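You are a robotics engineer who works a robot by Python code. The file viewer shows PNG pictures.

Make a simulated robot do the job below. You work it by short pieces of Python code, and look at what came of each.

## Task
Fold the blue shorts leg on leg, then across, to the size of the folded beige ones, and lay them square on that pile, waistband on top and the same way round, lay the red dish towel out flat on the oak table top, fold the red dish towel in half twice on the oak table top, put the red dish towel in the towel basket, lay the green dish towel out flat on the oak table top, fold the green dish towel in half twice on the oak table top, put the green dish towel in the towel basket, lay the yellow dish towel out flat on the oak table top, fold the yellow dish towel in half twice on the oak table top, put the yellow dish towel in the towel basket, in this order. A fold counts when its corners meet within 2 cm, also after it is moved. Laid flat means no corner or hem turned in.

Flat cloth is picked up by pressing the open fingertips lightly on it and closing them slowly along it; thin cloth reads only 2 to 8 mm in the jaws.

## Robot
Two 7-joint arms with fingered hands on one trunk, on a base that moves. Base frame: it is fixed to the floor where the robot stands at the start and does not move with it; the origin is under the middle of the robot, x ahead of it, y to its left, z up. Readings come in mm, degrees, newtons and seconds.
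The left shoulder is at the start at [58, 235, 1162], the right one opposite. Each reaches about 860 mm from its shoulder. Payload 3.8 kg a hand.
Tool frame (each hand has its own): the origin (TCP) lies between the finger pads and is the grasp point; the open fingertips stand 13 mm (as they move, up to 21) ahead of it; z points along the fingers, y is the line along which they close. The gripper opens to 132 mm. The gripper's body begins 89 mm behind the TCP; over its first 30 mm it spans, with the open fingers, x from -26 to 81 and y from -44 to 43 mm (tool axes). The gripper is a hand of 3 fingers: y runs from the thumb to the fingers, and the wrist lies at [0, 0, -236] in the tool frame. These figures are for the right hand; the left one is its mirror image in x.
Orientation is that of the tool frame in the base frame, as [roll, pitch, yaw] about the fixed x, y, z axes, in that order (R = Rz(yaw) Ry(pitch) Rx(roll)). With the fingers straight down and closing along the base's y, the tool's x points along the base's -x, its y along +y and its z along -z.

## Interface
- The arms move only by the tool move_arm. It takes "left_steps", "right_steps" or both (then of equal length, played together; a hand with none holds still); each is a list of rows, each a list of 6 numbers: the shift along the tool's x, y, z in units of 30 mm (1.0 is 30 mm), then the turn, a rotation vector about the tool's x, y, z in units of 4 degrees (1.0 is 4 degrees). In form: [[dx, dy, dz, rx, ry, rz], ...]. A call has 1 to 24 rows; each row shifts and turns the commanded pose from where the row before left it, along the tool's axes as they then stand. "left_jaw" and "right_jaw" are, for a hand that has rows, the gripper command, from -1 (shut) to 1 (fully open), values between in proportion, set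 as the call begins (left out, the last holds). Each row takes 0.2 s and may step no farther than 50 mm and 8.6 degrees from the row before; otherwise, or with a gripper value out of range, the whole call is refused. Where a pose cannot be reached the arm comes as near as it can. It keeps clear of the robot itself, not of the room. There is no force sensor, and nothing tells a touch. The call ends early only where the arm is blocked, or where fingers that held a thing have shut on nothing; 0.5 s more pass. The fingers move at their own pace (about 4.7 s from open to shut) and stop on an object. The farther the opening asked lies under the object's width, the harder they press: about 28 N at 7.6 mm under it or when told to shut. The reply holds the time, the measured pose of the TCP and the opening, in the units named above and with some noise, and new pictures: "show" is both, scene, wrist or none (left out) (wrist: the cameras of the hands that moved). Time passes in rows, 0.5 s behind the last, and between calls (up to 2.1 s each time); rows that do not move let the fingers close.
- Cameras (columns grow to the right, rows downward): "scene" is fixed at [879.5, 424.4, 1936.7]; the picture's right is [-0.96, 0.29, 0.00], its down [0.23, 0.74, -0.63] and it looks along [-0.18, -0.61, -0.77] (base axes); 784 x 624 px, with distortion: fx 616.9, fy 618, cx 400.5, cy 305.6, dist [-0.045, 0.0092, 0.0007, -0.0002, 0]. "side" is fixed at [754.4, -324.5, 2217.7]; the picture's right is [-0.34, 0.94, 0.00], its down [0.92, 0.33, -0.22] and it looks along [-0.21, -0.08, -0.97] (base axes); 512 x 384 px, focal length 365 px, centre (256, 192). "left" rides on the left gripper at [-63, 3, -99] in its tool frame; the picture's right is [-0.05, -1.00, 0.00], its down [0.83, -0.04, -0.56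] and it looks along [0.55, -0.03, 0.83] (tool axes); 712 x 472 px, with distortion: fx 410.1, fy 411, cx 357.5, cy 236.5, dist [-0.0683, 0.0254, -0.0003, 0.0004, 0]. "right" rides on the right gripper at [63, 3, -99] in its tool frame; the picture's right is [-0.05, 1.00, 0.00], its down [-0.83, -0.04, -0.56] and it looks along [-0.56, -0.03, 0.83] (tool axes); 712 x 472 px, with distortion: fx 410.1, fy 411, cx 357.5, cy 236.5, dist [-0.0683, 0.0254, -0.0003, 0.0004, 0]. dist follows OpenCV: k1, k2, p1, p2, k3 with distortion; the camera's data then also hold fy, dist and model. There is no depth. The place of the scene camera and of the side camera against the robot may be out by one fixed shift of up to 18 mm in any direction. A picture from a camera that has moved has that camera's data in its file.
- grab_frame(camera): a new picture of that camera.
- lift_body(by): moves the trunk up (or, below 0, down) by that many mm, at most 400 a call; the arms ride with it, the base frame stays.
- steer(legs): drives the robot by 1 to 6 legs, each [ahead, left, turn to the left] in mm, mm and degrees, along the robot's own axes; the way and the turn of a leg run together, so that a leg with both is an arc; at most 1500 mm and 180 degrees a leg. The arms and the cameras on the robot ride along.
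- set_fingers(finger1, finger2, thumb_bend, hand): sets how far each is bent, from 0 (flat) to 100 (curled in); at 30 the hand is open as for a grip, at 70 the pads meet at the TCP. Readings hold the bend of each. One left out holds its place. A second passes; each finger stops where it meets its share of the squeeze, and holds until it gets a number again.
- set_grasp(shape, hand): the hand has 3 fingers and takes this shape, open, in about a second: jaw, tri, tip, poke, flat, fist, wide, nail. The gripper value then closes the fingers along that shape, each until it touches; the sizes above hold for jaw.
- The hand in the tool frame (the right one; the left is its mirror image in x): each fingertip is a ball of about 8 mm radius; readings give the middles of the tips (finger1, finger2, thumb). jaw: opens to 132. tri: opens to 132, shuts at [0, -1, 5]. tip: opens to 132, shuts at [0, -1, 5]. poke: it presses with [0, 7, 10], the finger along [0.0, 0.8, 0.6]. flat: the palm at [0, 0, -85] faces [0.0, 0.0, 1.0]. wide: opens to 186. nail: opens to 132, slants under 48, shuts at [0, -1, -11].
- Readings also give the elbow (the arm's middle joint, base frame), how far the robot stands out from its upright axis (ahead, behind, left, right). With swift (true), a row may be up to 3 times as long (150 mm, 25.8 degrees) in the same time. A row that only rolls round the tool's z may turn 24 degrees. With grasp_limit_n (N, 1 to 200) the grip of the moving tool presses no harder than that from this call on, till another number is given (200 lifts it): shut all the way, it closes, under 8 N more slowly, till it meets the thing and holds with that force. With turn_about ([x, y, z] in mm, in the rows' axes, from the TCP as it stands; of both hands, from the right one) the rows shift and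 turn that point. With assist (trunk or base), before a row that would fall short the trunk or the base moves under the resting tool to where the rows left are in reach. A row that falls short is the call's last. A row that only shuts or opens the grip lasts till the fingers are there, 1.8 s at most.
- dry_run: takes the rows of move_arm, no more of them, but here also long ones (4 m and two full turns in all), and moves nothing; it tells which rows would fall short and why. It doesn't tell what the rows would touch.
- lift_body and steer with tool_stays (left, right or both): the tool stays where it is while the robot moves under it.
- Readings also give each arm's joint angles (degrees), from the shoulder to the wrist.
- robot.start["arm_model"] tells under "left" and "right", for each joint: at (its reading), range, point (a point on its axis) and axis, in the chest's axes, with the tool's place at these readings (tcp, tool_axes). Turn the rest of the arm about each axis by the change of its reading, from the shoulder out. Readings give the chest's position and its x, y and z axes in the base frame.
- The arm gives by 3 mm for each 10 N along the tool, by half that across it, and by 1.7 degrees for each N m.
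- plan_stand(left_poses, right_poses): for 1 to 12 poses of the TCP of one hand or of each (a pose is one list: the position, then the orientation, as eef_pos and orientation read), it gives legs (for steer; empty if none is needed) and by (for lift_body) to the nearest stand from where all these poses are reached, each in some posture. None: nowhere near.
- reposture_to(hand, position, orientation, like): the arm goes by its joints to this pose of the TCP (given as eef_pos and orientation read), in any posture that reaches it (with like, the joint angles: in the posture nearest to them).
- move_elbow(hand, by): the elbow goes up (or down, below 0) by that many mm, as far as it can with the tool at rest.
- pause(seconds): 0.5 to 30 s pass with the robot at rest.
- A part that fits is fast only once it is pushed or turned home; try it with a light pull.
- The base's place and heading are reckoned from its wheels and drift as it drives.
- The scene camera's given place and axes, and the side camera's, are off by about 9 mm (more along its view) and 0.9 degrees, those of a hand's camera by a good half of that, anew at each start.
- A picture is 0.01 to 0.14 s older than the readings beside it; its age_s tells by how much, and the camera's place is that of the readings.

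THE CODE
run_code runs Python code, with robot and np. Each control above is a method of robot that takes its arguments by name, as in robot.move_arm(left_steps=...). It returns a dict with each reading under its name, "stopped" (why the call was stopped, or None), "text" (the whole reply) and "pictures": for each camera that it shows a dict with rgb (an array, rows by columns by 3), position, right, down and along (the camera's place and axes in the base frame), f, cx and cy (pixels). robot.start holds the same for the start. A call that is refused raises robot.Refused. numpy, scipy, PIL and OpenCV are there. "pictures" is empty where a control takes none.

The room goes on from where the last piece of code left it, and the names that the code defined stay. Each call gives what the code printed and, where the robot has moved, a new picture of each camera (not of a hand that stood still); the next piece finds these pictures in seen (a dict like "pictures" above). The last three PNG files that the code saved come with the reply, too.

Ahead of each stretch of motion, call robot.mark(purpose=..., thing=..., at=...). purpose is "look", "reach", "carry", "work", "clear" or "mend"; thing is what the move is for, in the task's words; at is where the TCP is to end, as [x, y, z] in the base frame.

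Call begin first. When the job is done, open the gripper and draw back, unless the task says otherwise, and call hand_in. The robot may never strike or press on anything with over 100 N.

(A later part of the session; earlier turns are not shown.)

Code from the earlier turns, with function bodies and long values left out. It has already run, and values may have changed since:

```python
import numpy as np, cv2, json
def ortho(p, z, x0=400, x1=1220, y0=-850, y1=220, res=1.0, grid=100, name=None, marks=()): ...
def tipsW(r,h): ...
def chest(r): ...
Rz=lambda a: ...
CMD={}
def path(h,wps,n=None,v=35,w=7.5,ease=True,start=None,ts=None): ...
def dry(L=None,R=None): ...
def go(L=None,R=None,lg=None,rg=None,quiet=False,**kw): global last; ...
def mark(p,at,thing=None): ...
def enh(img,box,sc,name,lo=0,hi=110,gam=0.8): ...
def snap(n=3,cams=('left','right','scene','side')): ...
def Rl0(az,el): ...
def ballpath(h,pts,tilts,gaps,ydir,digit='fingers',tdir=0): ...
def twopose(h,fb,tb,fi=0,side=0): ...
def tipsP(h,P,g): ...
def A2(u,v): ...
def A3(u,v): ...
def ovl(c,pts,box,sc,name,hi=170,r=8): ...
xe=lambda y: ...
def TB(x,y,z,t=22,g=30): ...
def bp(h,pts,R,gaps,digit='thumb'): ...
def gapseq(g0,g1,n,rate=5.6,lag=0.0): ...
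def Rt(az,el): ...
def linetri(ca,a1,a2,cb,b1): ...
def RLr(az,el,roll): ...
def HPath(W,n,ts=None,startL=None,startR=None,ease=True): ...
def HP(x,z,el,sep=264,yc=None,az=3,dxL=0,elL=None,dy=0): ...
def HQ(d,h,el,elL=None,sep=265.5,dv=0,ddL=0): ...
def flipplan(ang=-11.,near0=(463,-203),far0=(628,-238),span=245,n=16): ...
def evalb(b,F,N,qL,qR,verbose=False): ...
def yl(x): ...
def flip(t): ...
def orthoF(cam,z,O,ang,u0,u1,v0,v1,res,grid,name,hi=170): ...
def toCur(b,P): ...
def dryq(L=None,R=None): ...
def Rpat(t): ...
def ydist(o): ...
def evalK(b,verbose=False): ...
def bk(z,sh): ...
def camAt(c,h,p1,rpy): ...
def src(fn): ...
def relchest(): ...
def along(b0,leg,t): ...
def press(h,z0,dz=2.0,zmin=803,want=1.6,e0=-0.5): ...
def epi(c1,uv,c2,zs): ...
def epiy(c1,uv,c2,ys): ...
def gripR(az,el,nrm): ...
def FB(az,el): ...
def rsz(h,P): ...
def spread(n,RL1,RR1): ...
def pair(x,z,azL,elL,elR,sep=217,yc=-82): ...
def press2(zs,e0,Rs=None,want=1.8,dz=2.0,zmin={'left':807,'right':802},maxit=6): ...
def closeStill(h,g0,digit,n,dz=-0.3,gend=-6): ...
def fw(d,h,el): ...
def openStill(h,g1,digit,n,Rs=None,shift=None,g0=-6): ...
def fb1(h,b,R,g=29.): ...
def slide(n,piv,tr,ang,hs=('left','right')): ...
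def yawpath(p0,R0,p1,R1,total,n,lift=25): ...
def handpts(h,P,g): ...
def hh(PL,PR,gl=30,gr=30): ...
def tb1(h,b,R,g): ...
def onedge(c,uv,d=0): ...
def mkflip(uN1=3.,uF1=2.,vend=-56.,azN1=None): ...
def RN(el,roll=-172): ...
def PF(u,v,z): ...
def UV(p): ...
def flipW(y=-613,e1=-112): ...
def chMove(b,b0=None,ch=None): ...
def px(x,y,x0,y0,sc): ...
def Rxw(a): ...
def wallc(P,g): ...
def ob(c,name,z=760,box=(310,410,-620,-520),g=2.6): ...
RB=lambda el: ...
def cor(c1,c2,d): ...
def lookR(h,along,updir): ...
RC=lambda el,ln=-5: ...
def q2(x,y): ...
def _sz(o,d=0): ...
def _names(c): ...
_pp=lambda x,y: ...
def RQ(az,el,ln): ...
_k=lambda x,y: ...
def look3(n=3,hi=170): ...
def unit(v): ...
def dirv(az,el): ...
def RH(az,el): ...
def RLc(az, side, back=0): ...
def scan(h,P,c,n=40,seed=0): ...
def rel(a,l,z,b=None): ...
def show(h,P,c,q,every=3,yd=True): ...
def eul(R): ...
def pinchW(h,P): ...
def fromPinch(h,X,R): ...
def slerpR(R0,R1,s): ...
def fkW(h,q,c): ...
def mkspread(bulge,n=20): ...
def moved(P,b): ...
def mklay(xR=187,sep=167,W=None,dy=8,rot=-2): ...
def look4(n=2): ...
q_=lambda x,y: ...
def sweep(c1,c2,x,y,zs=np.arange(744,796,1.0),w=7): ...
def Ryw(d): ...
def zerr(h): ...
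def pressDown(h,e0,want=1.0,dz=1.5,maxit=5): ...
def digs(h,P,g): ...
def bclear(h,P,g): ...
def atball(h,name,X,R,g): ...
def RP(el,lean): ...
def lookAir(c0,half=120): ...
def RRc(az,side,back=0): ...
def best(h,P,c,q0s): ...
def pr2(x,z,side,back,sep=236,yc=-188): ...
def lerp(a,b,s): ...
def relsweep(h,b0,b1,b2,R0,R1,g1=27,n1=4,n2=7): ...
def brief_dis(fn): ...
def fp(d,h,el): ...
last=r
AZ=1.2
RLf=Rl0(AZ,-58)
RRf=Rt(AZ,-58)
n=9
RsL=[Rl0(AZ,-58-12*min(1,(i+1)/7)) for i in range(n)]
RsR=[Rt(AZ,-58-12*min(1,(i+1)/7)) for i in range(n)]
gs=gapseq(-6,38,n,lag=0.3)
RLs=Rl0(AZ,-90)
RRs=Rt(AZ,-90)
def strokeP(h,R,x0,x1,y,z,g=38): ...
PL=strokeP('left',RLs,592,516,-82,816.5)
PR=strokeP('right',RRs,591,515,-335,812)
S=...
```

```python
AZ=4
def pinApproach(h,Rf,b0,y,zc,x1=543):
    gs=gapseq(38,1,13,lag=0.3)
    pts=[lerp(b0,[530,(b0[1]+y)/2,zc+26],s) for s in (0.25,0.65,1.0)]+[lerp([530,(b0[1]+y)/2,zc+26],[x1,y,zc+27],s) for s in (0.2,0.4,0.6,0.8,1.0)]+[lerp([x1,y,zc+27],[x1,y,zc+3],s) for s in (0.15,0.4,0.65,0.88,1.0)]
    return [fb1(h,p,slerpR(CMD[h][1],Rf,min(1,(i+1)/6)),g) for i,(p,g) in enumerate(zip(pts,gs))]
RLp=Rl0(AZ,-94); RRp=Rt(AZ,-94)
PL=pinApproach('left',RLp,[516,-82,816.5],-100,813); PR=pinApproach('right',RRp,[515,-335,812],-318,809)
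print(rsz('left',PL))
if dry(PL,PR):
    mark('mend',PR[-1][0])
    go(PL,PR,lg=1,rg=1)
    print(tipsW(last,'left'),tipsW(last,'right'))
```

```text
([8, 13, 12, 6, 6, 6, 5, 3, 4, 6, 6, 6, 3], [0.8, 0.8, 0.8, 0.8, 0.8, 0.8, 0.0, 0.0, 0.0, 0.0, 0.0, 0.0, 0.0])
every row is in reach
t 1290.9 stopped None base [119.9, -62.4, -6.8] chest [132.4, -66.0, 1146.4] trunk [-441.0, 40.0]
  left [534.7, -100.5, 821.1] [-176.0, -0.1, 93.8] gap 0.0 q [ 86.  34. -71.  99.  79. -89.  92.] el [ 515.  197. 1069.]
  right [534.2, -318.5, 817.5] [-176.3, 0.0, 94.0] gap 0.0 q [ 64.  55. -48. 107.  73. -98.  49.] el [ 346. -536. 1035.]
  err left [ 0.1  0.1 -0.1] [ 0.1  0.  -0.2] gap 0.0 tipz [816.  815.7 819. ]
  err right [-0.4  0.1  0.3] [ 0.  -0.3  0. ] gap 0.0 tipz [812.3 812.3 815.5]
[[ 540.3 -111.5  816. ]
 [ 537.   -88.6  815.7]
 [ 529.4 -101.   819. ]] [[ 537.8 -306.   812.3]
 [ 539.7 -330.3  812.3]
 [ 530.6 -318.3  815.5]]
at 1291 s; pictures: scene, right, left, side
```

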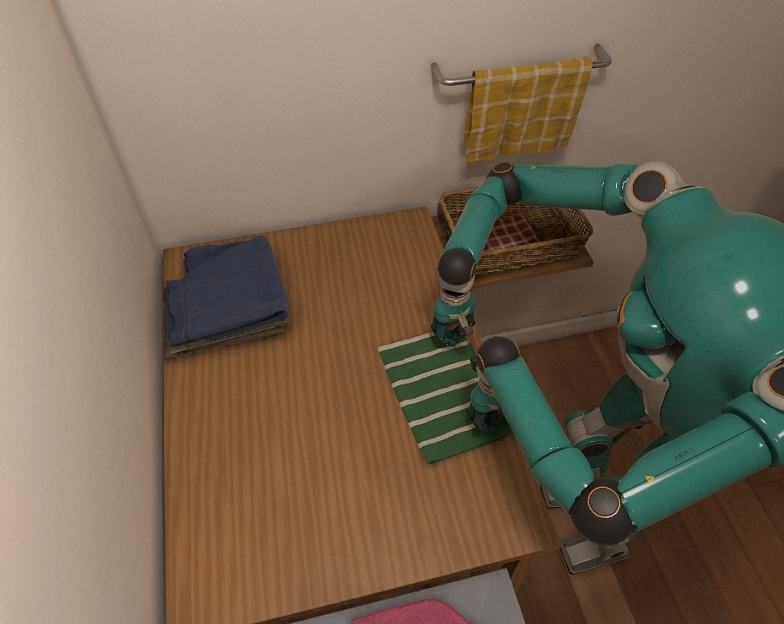

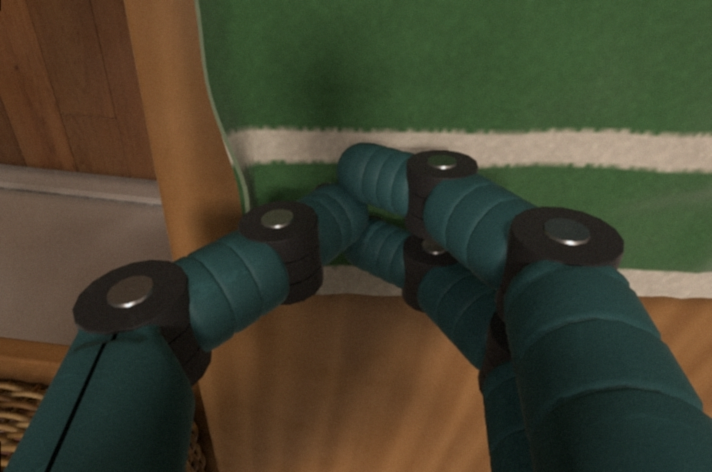

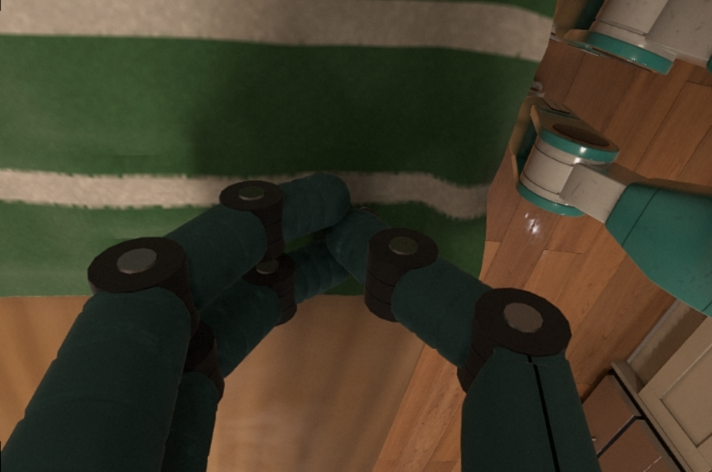

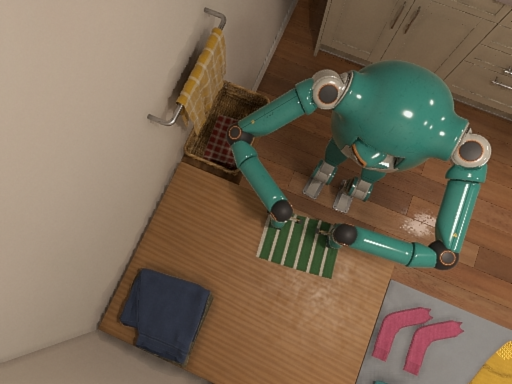

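```python
S=snap(5)
ortho(S['left'],807,x0=460,x1=620,y0=-200,y1=-40,res=0.2,grid=20,name='a.png')
ortho(S['right'],803,x0=460,x1=620,y0=-400,y1=-240,res=0.2,grid=20,name='b.png')
ortho(S['side'],805,x0=450,x1=750,y0=-400,y1=0,res=0.4,grid=50,name='c.png')
```

```text
at 1291 s; pictures: a.png, b.png, c.png
```

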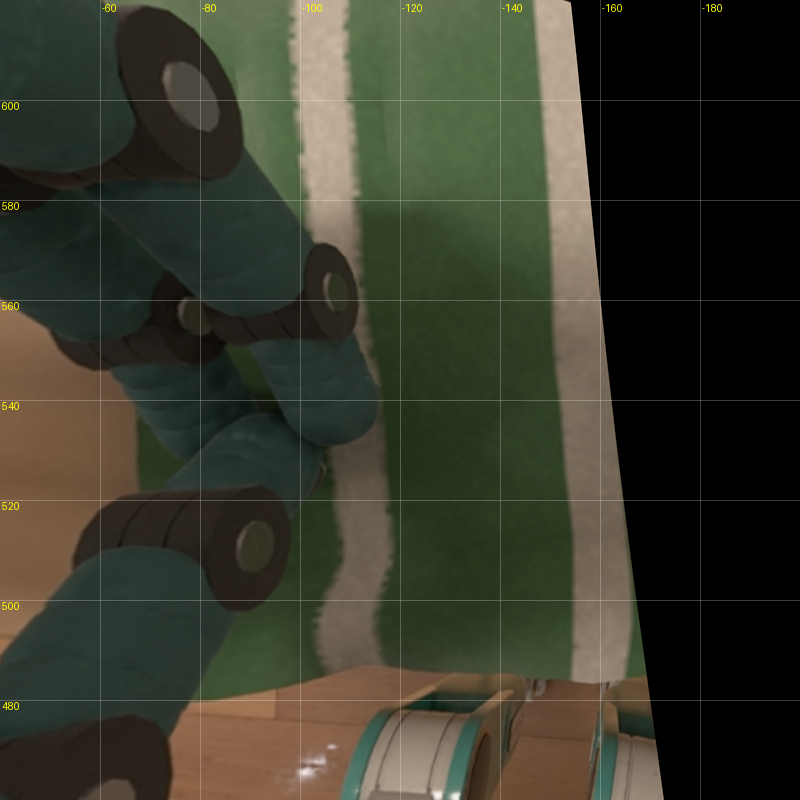

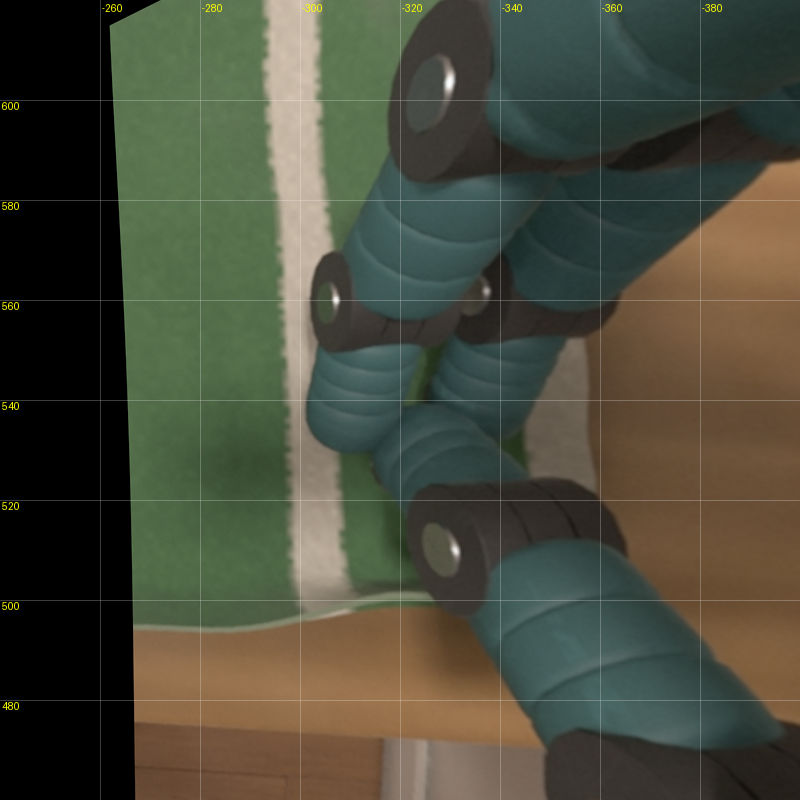

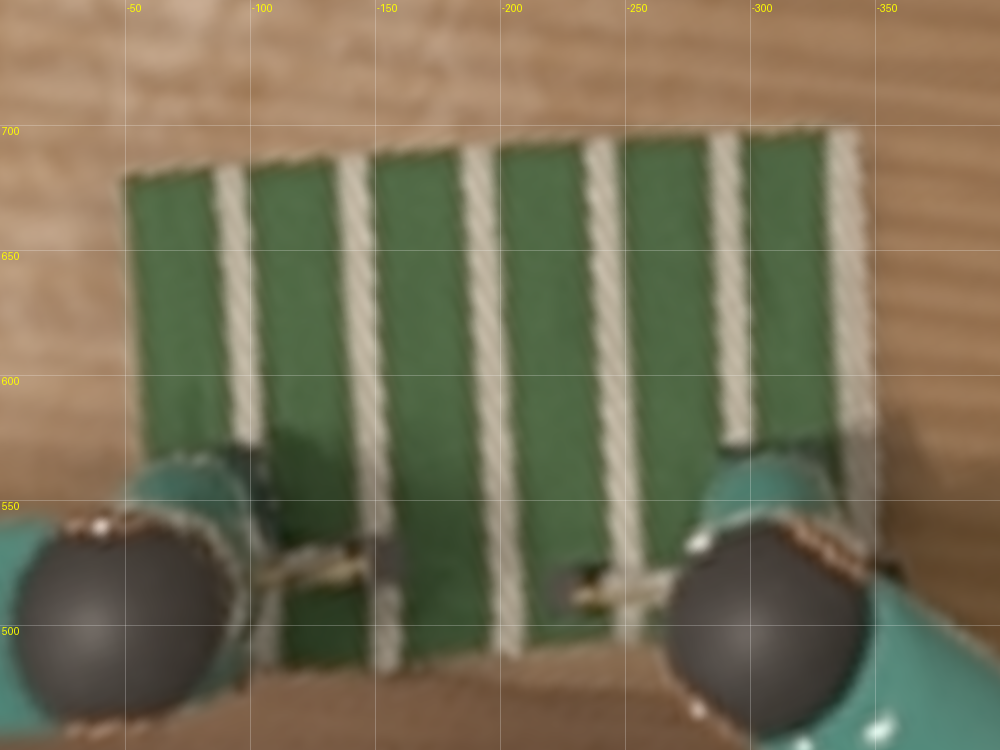

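```python
c=chest(last); qL=np.array(last['left_joint angles'],float); qR=np.array(last['right_joint angles'],float)
C0=np.array([592,-208.])
PRa=path('right',[(np.array([545,-305,860.]),Rt(-10,-90)),(np.array([592,-208,860.]),Rt(-86,-90)),(np.array([592,-208,826.]),Rt(-86,-90))],n=19)
PLa=path('left',[(np.array([545,-85,862.]),Rl0(4,-92)),(np.array([640,20,900.]),RLc(-3,8,2)),(np.array([760,15,905.]),RLc(-3,10,2))],n=19)
def rotpath(zc,n=20):
    P=[]
    for i in range(n):
        s=(i+1)/n; s=s*s*(3-2*s)*0.6+0.4*s
        th=83*s; phi=np.radians(7+th)
        ext=99*np.cos(phi)+146*np.sin(phi)
        y=C0[1]+(-145-C0[1])*s
        m=-1+min(1,s*4)*9+4*s
        x=xe(y)+ext+m
        P.append((np.array([x,y,zc]),Rt(-86+th,-90)))
    return P
PRb=rotpath(812)
print([p[0][:2].round(0).tolist() for p in PRb])
show('right',PRa+PRb,c,qR,every=4); show('left',PLa,c,qL,every=6)
print(rsz('right',PRa),rsz('left',PLa))
print(hh(PLa+[PLa[-1]]*20,PRa+PRb,26,100))
```

```text
[[594.0, -206.0], [602.0, -204.0], [610.0, -202.0], [620.0, -199.0], [629.0, -196.0], [639.0, -192.0], [646.0, -189.0], [652.0, -185.0], [657.0, -181.0], [660.0, -176.0], [662.0, -172.0], [662.0, -168.0], [661.0, -164.0], [659.0, -161.0], [655.0, -157.0], [651.0, -154.0], [647.0, -151.0], [642.0, -149.0], [638.0, -147.0], [635.0, -145.0]]
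r 3 0.0 [  68.   54.  -46.  110.   74. -101.   71.] el [ 361. -528. 1046.] tcp [ 548. -300.  860.] 114 (180, 196, 440)
r 7 0.0 [  71.   47.  -46.  105.   72. -103.   93.] el [ 384. -497. 1037.] tcp [ 566. -267.  860.] 145 (210, 228, 474)
r 11 0.0 [  73.   41.  -47.  100.   69. -105.  116.] el [ 405. -463. 1030.] tcp [ 582. -231.  860.] 181 (243, 263, 510)
r 15 0.0 [  74.   36.  -46.   96.   67. -106.  137.] el [ 415. -439. 1024.] tcp [ 591. -209.  860.] 205 (265, 287, 532)
r 19 0.0 [  70.   33.  -47.   93.   61. -103.  139.] el [ 404. -432.  997.] tcp [ 594. -206.  812.] 212 (287, 294, 536)
r 23 0.1 [  75.   30.  -49.   82.   62. -100.  121.] el [ 422. -409. 1013.] tcp [ 629. -196.  812.] 237 (298, 318, 548)
r 27 0.1 [ 80.  27. -52.  73.  63. -96.  98.] el [ 438. -383. 1029.] tcp [ 657. -181.  812.] 265 (313, 344, 565)
r 31 0.1 [ 82.  25. -55.  70.  65. -95.  77.] el [ 444. -370. 1038.] tcp [ 661. -164.  812.] 279 (321, 358, 581)
r 35 0.0 [ 82.  25. -57.  73.  66. -94.  64.] el [ 444. -371. 1038.] tcp [ 647. -151.  812.] 278 (320, 357, 594)
r 38 0.1 [ 82.  26. -58.  77.  67. -94.  58.] el [ 443. -374. 1038.] tcp [ 635. -145.  812.] 275 (317, 354, 599)
l 5 0.0 [ 88.  47. -65. 106.  83. -90.  85.] el [ 511.  257. 1106.] tcp [569. -47. 881.] 630 (638, 989, 706)
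l 11 0.1 [ 85.  57. -60.  98.  86. -85.  62.] el [ 490.  312. 1119.] tcp [646.  20. 901.] 718 (738, 1043, 798)
l 17 0.0 [ 91.  46. -61.  67.  88. -86.  42.] el [ 515.  249. 1123.] tcp [750.  16. 905.] 757 (773, 981, 807)
l 18 0.2 [ 92.  44. -61.  63.  88. -86.  40.] el [ 518.  240. 1123.] tcp [760.  15. 905.] 760 (776, 972, 807)
([11, 22, 14, 7, 8, 9, 10, 10, 10, 10, 10, 9, 8, 7, 5, 4, 1, 18, 16], [2.7, 5.4, 5.4, 5.4, 5.4, 5.4, 5.4, 5.4, 5.4, 5.4, 5.4, 5.4, 5.4, 5.4, 5.4, 5.4, 5.4, 0.9, 0.0]) ([10, 19, 15, 14, 17, 20, 21, 21, 20, 18, 15, 14, 15, 16, 17, 18, 19, 19, 10], [0.4, 0.8, 0.8, 1.2, 1.3, 1.3, 1.3, 1.3, 1.3, 1.3, 1.3, 0.8, 0.3, 0.3, 0.3, 0.3, 0.3, 0.3, 0.1])
[46, 47, 50, 57, 68, 81, 95, 108, 120, 128, 133, 133, 133, 134, 138, 144, 154, 167, 177, 174, 168, 160, 152, 144, 135, 128, 121, 115, 109, 104, 101, 97, 92, 89, 88, 88, 89, 91, 93]
at 1291 s; pictures: none, as the robot has not moved
```

```python
if dry(PLa,PRa):
    mark('reach',PRa[-1][0])
    go(PLa,PRa,lg=26,rg=100)
    print(tipsW(last,'right'),last['right_fingertips'])
    S=snap(3)
    ortho(S['side'],805,x0=450,x1=850,y0=-400,y1=50,res=0.45,grid=50,name='c.png')
```

```text
every row is in reach
t 1295.1 stopped None base [119.9, -62.4, -6.8] chest [132.7, -66.1, 1146.0] trunk [-441.0, 40.0]
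  left [759.8, 14.7, 904.7] [178.2, 10.1, 86.6] gap 26.5 q [ 92.  44. -60.  62.  87. -86.  40.] el [ 518.  238. 1122.]
  right [591.7, -208.1, 826.0] [179.8, -0.1, 3.9] gap 99.1 q [  74.   37.  -52.   95.   67. -100.  144.] el [ 413. -444. 1024.]
  err left [-0.2 -0.3 -0.3] [-0.1  0.2 -0.1] gap 26.5 tipz [902.7 897.8 900.7]
  err right [-0.3 -0.1  0. ] [-0.2 -0.1 -0.1] gap 99.1 tipz [820.5 819.7 821.8]
[[ 607.4 -264.9  820.5]
 [ 583.2 -265.6  819.7]
 [ 588.  -148.5  821.8]] [[11.8, 57.7, 5.7], [-12.4, 56.8, 6.5], [0.4, -59.7, 4.0]]
at 1295 s; pictures: scene, right, left, side, c.png
```

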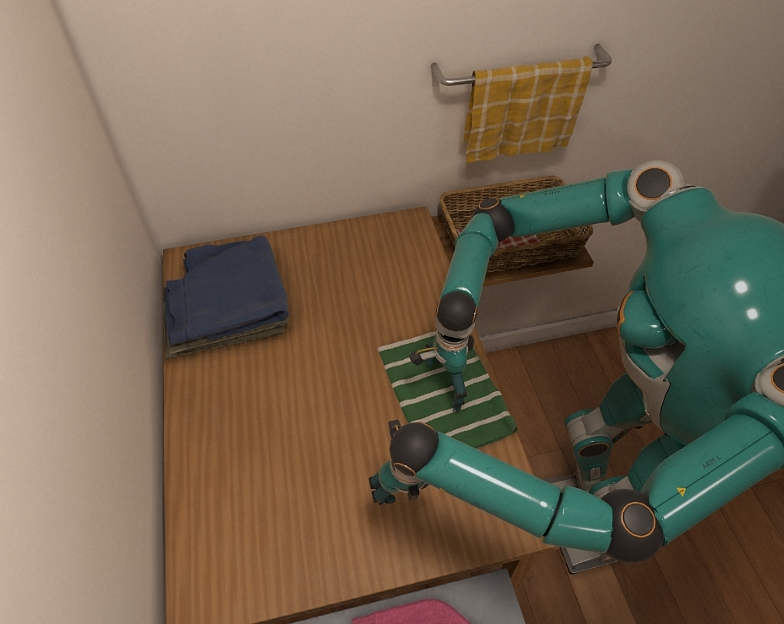

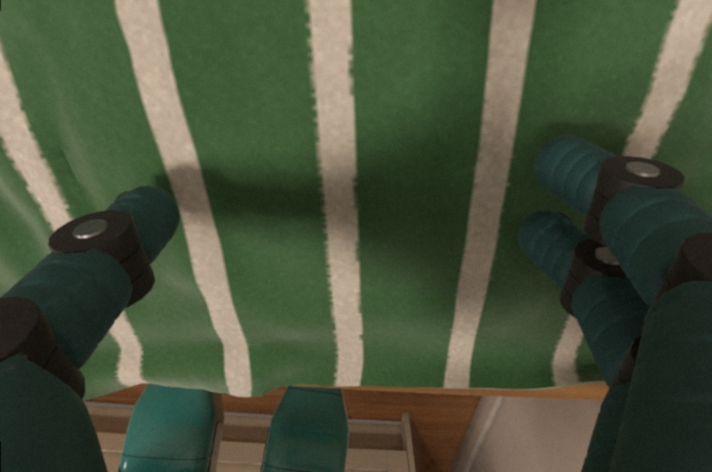

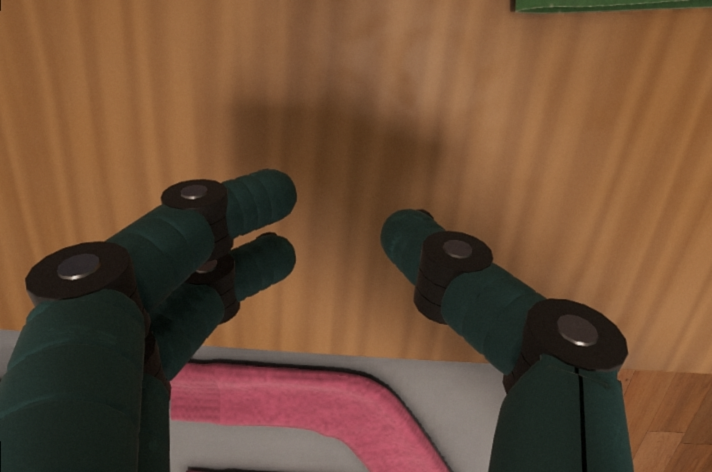

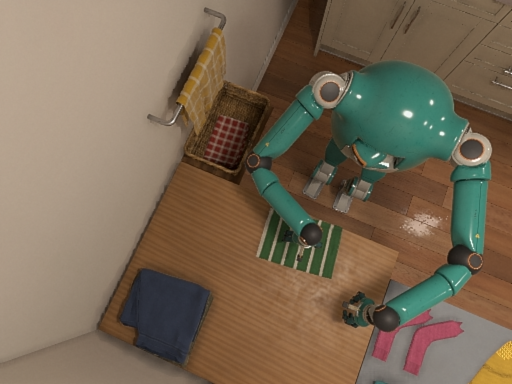

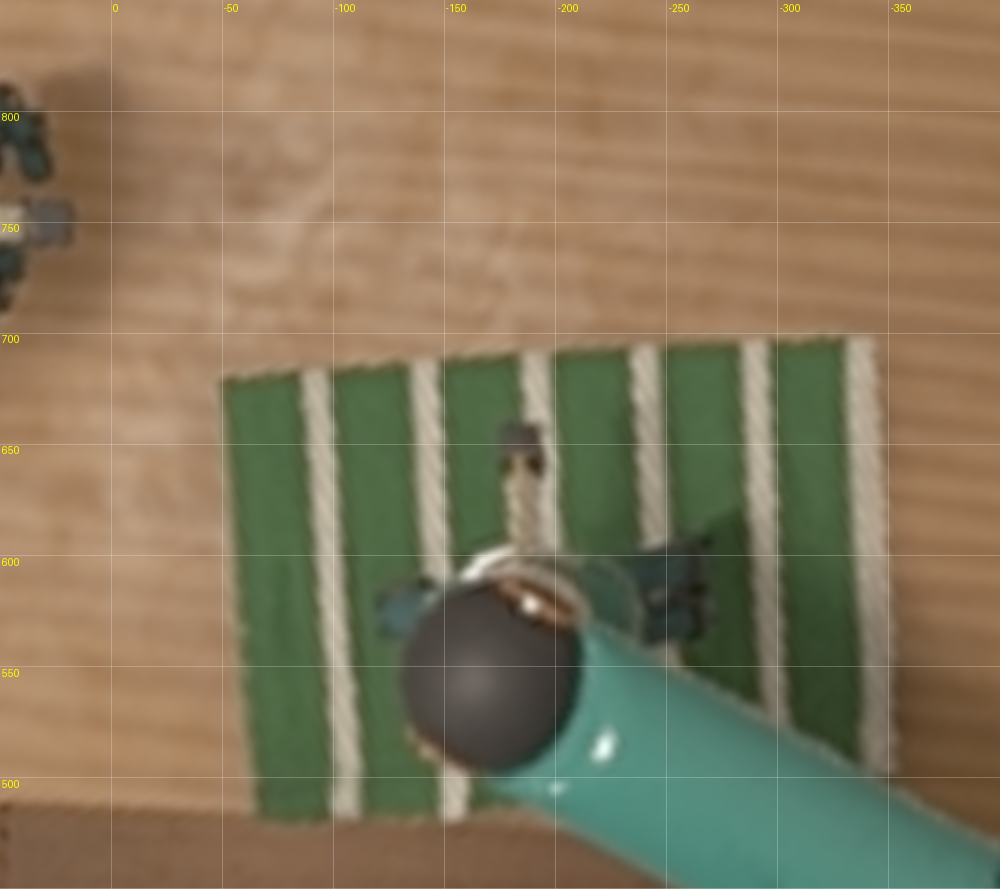

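```python
EL=-89.1
go(None,path('right',[(np.array([592,-208,816.]),Rt(-86,EL))],n=3),quiet=True)
e0={'right':zerr('right')}
press2({'right':811.},e0,Rs={'right':Rt(-86,EL)},want=2.4,dz=1.5)
print(tipsW(last,'right'),last['right_fingertips'])
```

```text
err right [-0.5 -0.5 -0.2] [ 0.2  0.2 -0.1] gap 99.1 tipz [810.8 810.  811.1]
  err right [-0.2 -0.4  0.3] [ 0.3  0.1 -0.1] gap 99.1 tipz [806.2 805.4 806.7]
right 811.0 preload 0.5 tipz [806.2 805.4 806.7]
  err right [-0.3 -0.1  2.2] [ 0.5  0.1 -0. ] gap 99.1 tipz [805.5 805.1 806.4]
right 808.6 preload 2.38 tipz [805.5 805.1 806.4]
[[ 607.5 -264.9  805.5]
 [ 584.  -266.8  805.1]
 [ 587.9 -148.5  806.4]] [[11.8, 57.7, 5.7], [-11.8, 58.0, 6.1], [0.4, -59.7, 4.0]]
at 1297 s; pictures: scene, right, side
```

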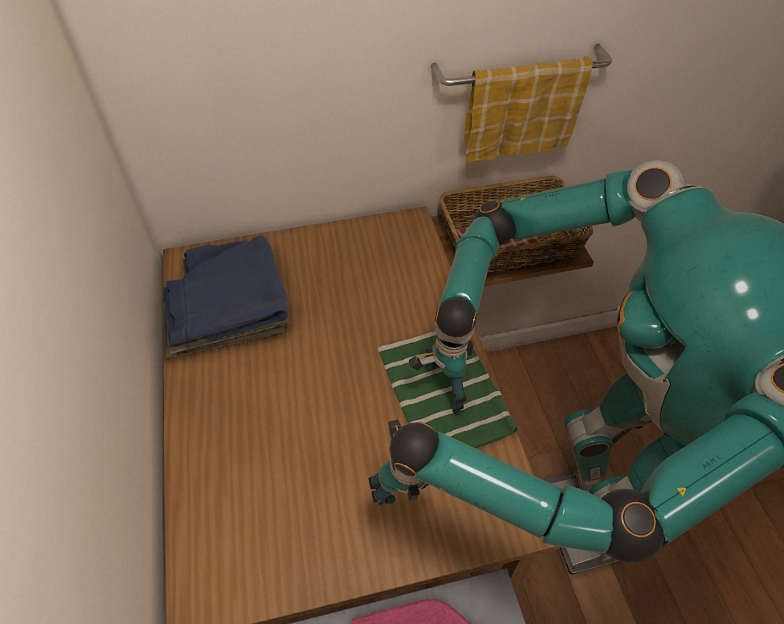

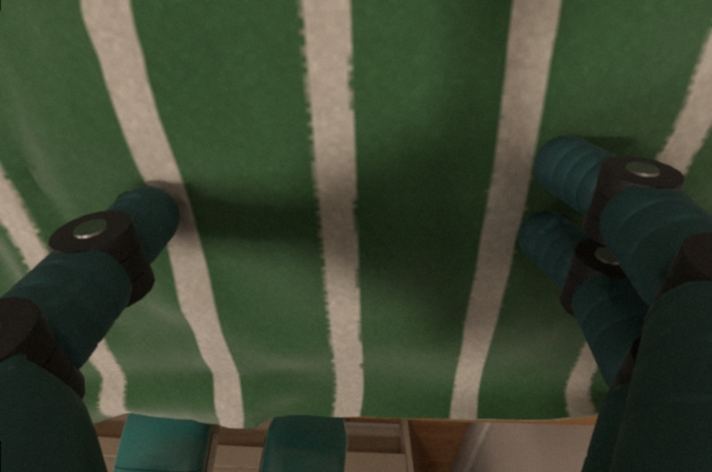

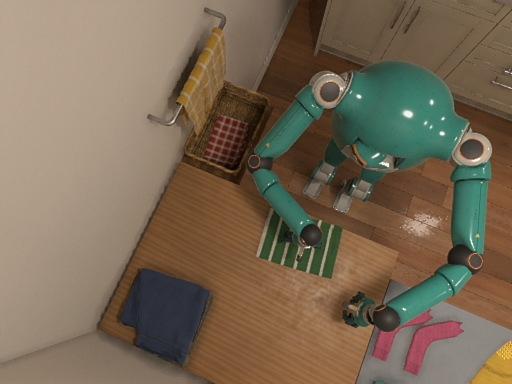

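```python
PRb=[(np.array([p[0][0],p[0][1],808.6]),p[1]@(Rt(0,-90).T@Rt(0,EL))) for p in rotpath(808.6)]
mark('work',PRb[-1][0])
go(None,PRb[:7])
S=snap(3)
ortho(S['side'],805,x0=450,x1=850,y0=-400,y1=50,res=0.45,grid=50,name='c.png')
```

```text
t 1299.0 stopped None base [119.9, -62.4, -6.8] chest [132.2, -66.1, 1146.0] trunk [-441.0, 40.0]
  left [759.6, 14.8, 904.9] [178.1, 10.1, 86.6] gap 26.5 q [ 92.  44. -60.  63.  87. -86.  40.] el [ 518.  239. 1122.]
  right [645.2, -188.3, 811.0] [179.6, 0.0, 29.5] gap 101.4 q [ 81.  31. -57.  77.  67. -94. 112.] el [ 436. -401. 1038.]
  err right [-0.9  0.2  2.4] [ 0.4  0.2 -0.2] gap 101.4 tipz [805.7 805.3 806.2]
at 1299 s; pictures: scene, right, side, c.png
```

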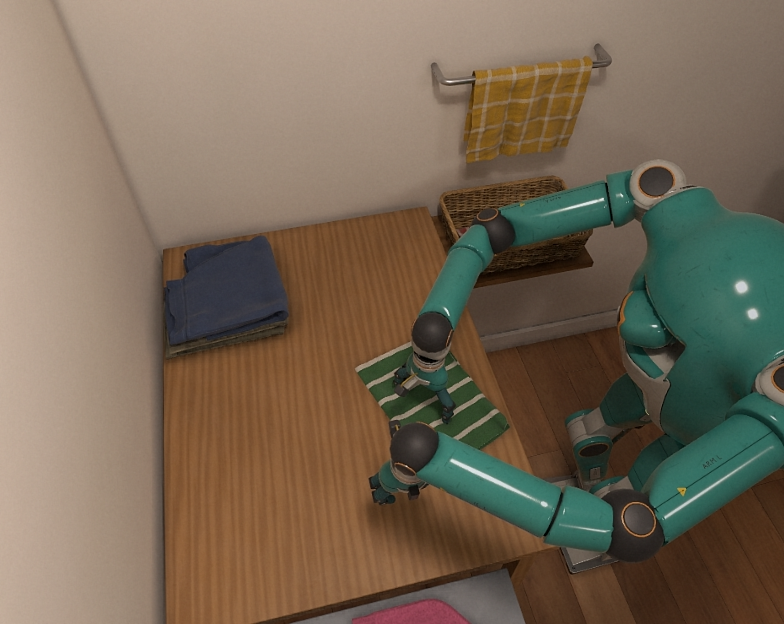

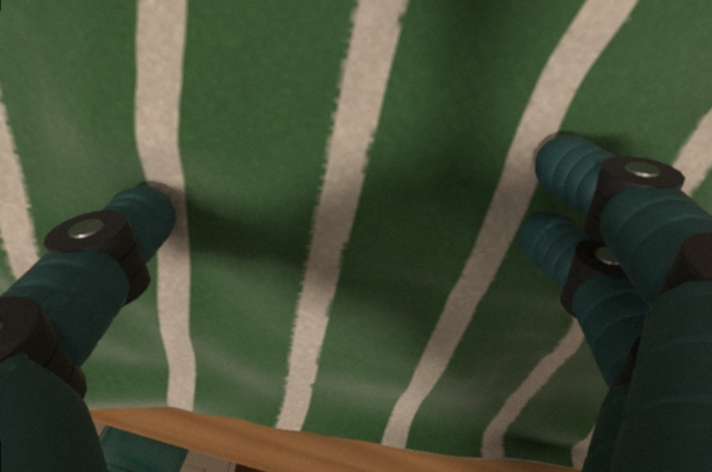

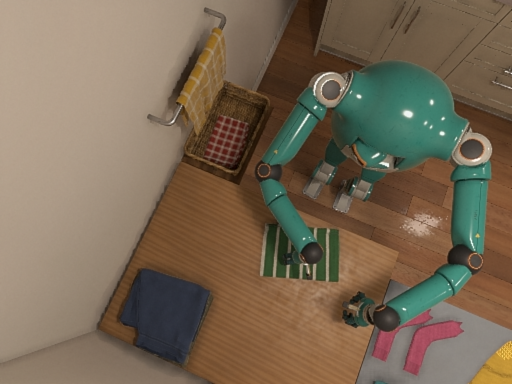

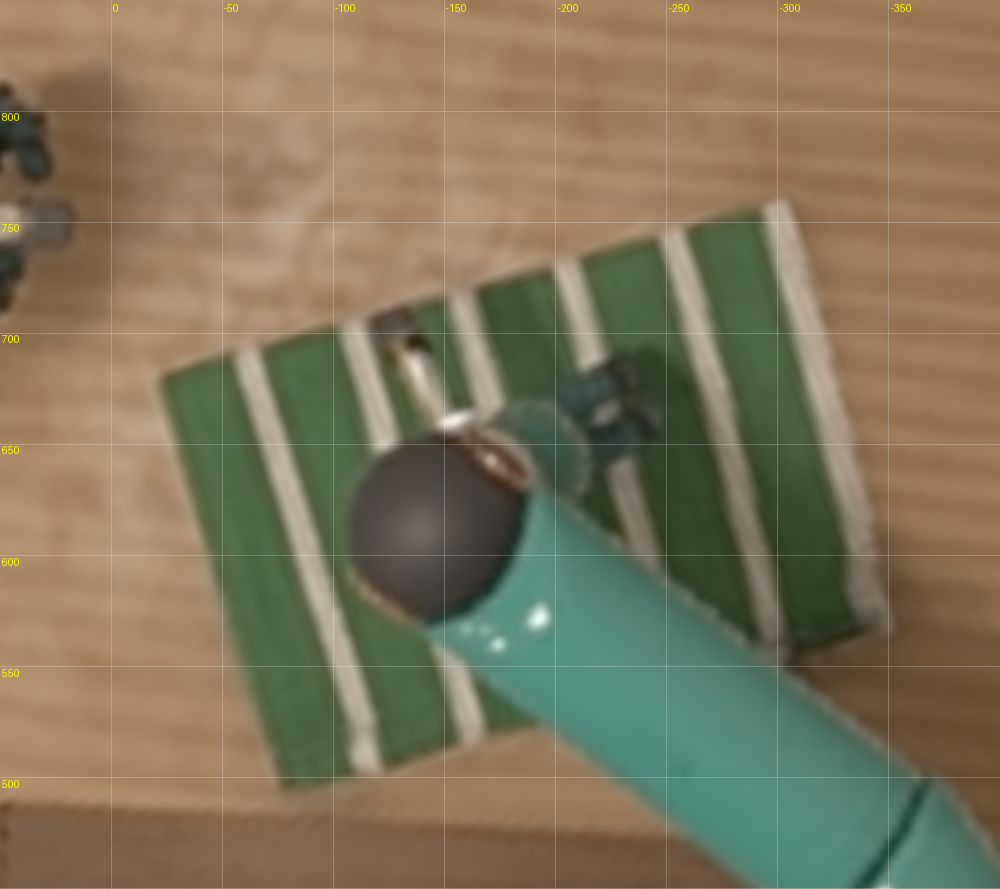

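```python
S=snap(6)
ortho(S['scene'],805,x0=450,x1=850,y0=-400,y1=50,res=0.45,grid=50,name='a.png')
ortho(S['right'],801,x0=470,x1=720,y0=-380,y1=-40,res=0.3,grid=20,name='b.png')
enh(S['scene']['rgb'],(340,320,540,470),5,'c.png',hi=200)
```

```text
at 1299 s; pictures: a.png, b.png, c.png
```

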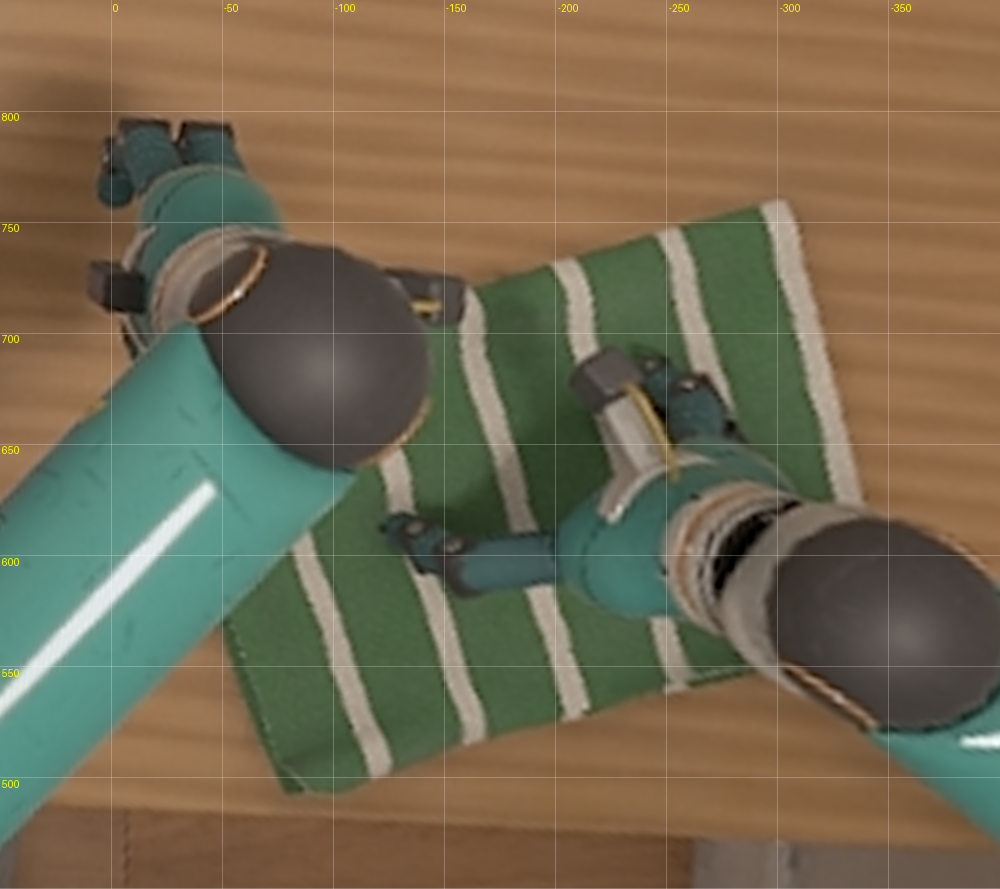

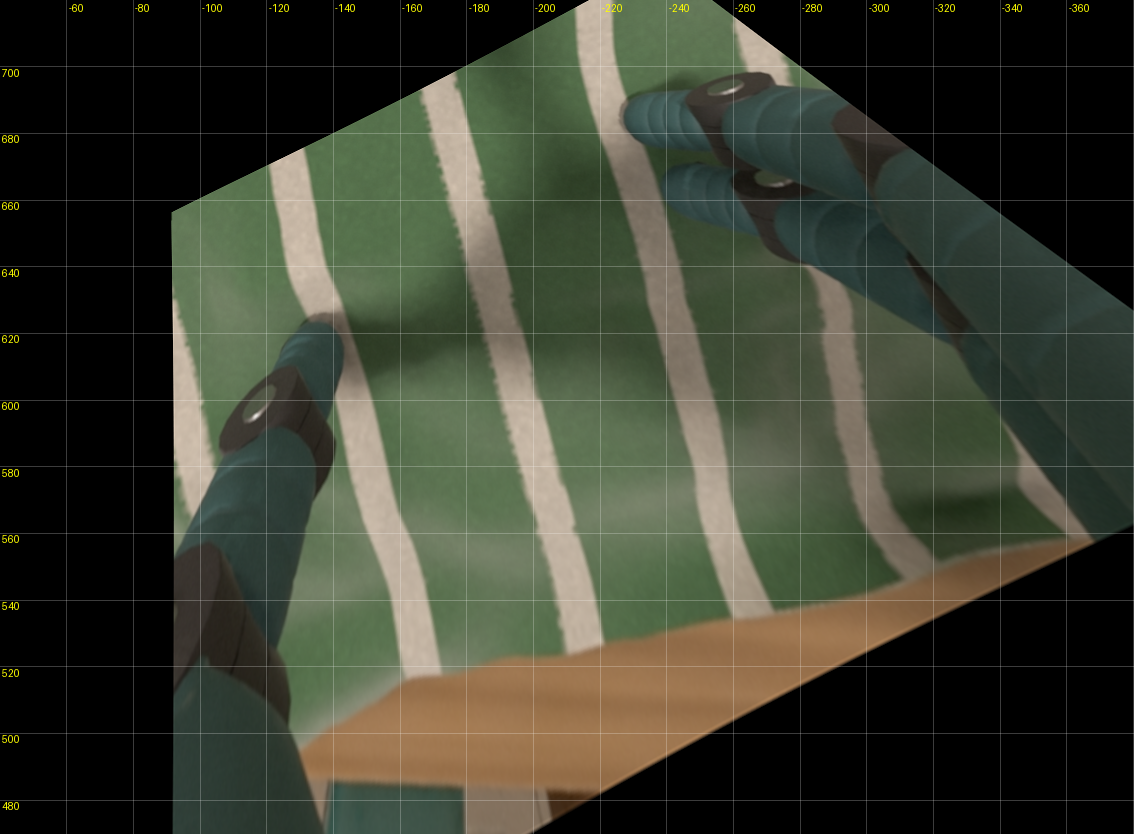

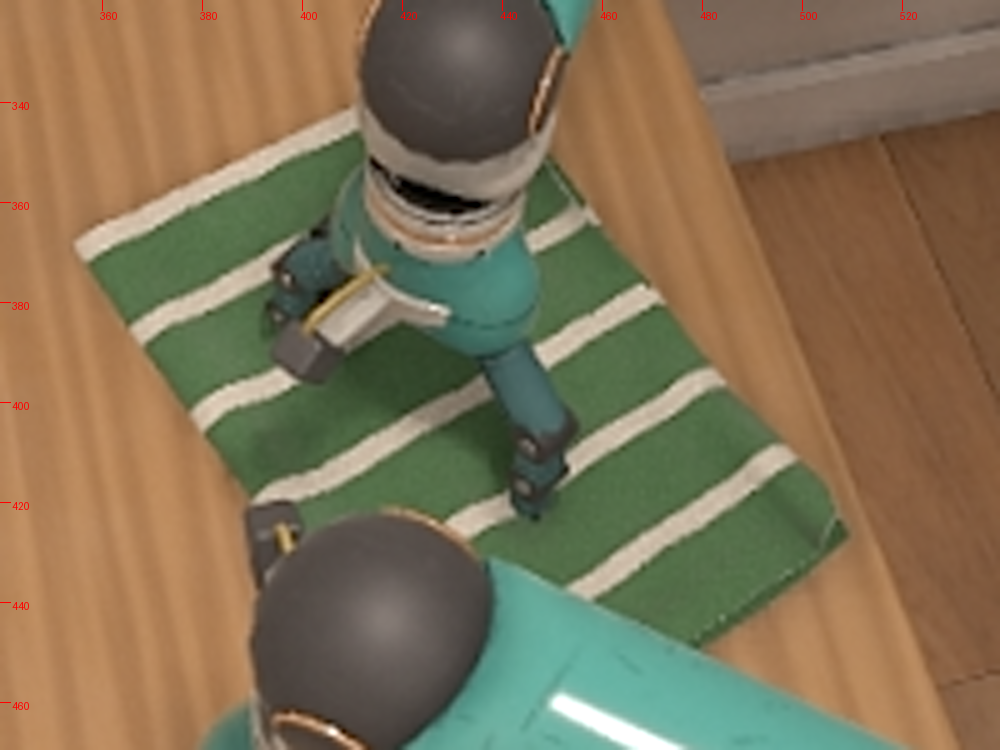

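```python
def turnpath(a0,a1,h0,off,y0,y1,n,zc,el,m0=10,m1=10):
    # a: towel stripe azimuth; h0: hand az at a0; off: hand offset from towel centre in towel frame
    P=[]
    for i in range(n):
        s=(i+1)/n; s=s*s*(3-2*s)*0.3+0.7*s
        a=a0+(a1-a0)*s; phi=np.radians(a+3)
        ext=99*abs(np.cos(phi))+146*np.sin(phi)
        y=y0+(y1-y0)*s
        x=xe(y)+ext+m0+(m1-m0)*s
        o=Rz(a)@np.array([off[0],off[1],0])
        P.append((np.array([x+o[0],y+o[1],zc]),Rt(h0+a-a0,el)))
    return P
P=turnpath(17,54,-60.4,(17.7,0),-193,-170,6,809.5,-88.7,m0=11,m1=12)
print([p[0].round(0).tolist() for p in P],rsz('right',P))
print(hh([CMD['left']]*6,P,26,100))
go(None,P)
S=snap(3)
ortho(S['side'],805,x0=450,x1=850,y0=-400,y1=50,res=0.45,grid=50,name='c.png')
```

```text
[[654.0, -183.0, 810.0], [662.0, -177.0, 810.0], [669.0, -171.0, 810.0], [674.0, -165.0, 810.0], [675.0, -160.0, 810.0], [674.0, -156.0, 810.0]] ([9, 10, 9, 7, 6, 4], [5.1, 6.4, 7.0, 7.0, 6.4, 5.1])
[117, 108, 100, 93, 89, 84]
t 1300.6 stopped None base [119.9, -62.4, -6.8] chest [132.3, -66.0, 1146.4] trunk [-441.0, 40.0]
  left [759.7, 14.8, 904.4] [178.1, 10.1, 86.6] gap 26.5 q [ 92.  44. -60.  62.  87. -86.  40.] el [ 518.  238. 1122.]
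  right [674.9, -155.2, 811.9] [179.0, -0.4, 66.3] gap 100.2 q [ 87.  25. -62.  65.  70. -89.  72.] el [ 453. -360. 1058.]
  err right [0.5 0.5 2.4] [ 0.5  0.1 -0.3] gap 100.2 tipz [807.3 806.7 804.9]
at 1301 s; pictures: scene, right, side, c.png
```

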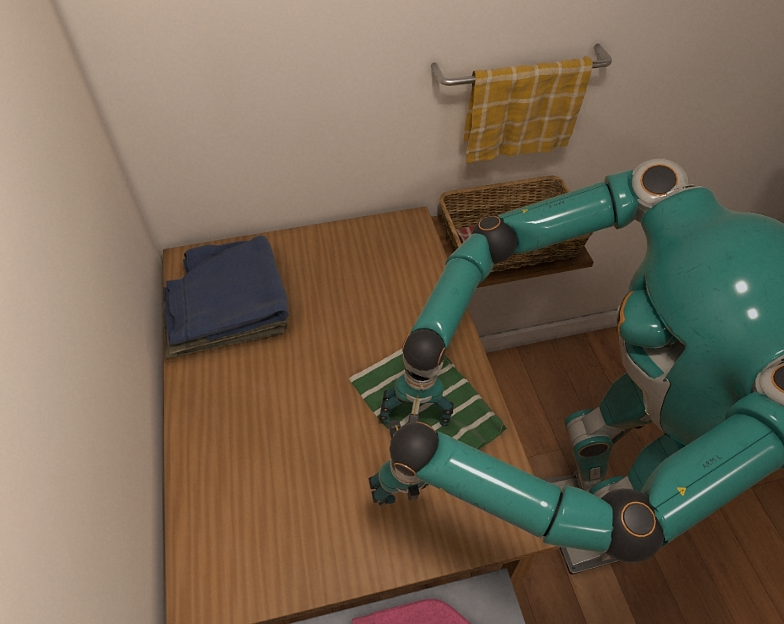

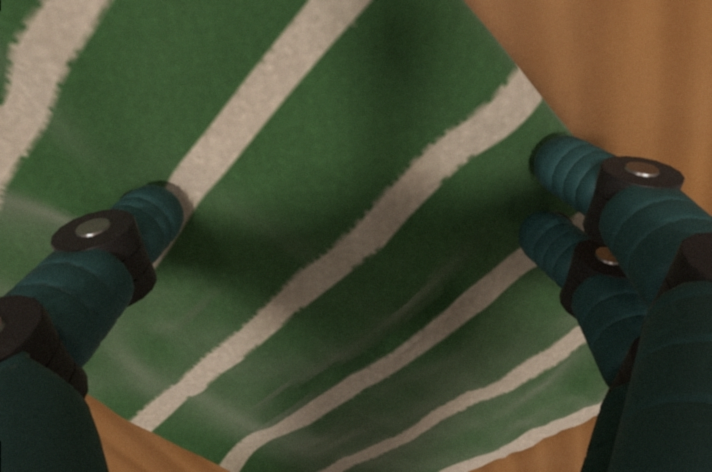

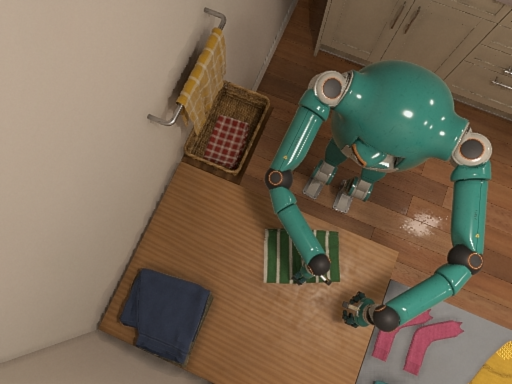

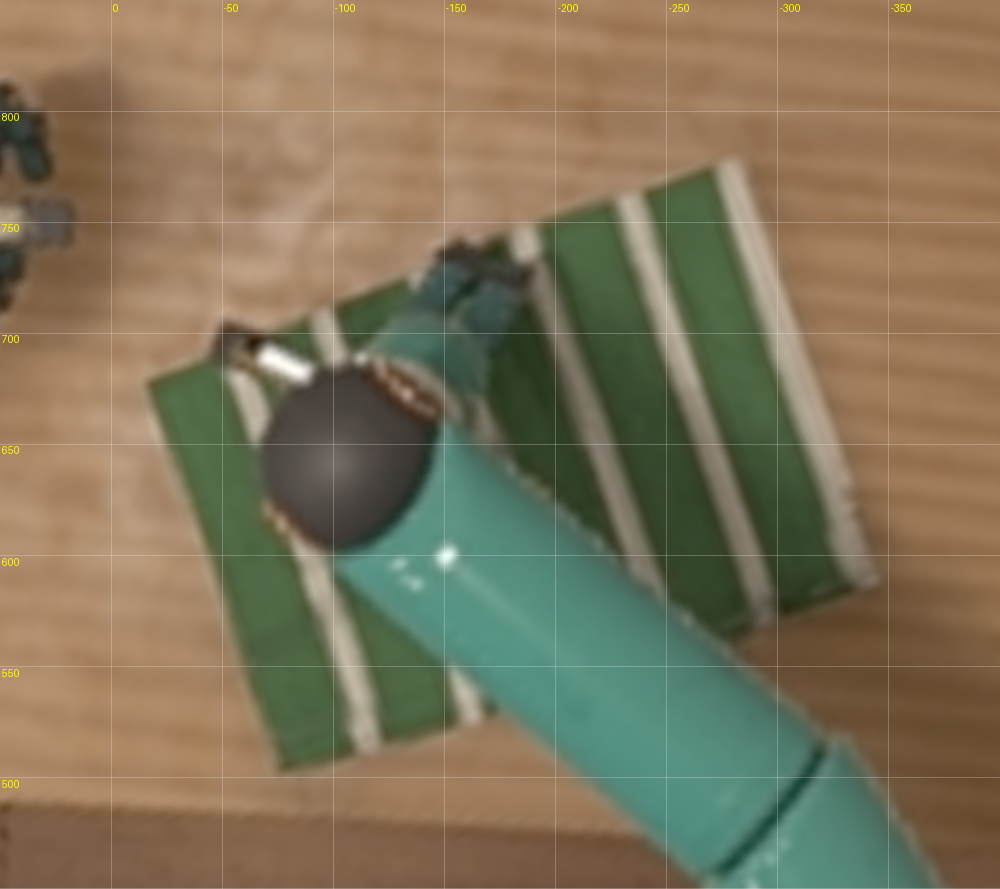

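```python
S=snap(6)
ortho(S['scene'],805,x0=450,x1=850,y0=-400,y1=50,res=0.45,grid=50,name='a.png')
ortho(S['right'],801,x0=470,x1=800,y0=-380,y1=-40,res=0.33,grid=20,name='b.png')
enh(S['scene']['rgb'],(340,320,540,470),5,'c.png',hi=200)
```

```text
at 1301 s; pictures: a.png, b.png, c.png
```

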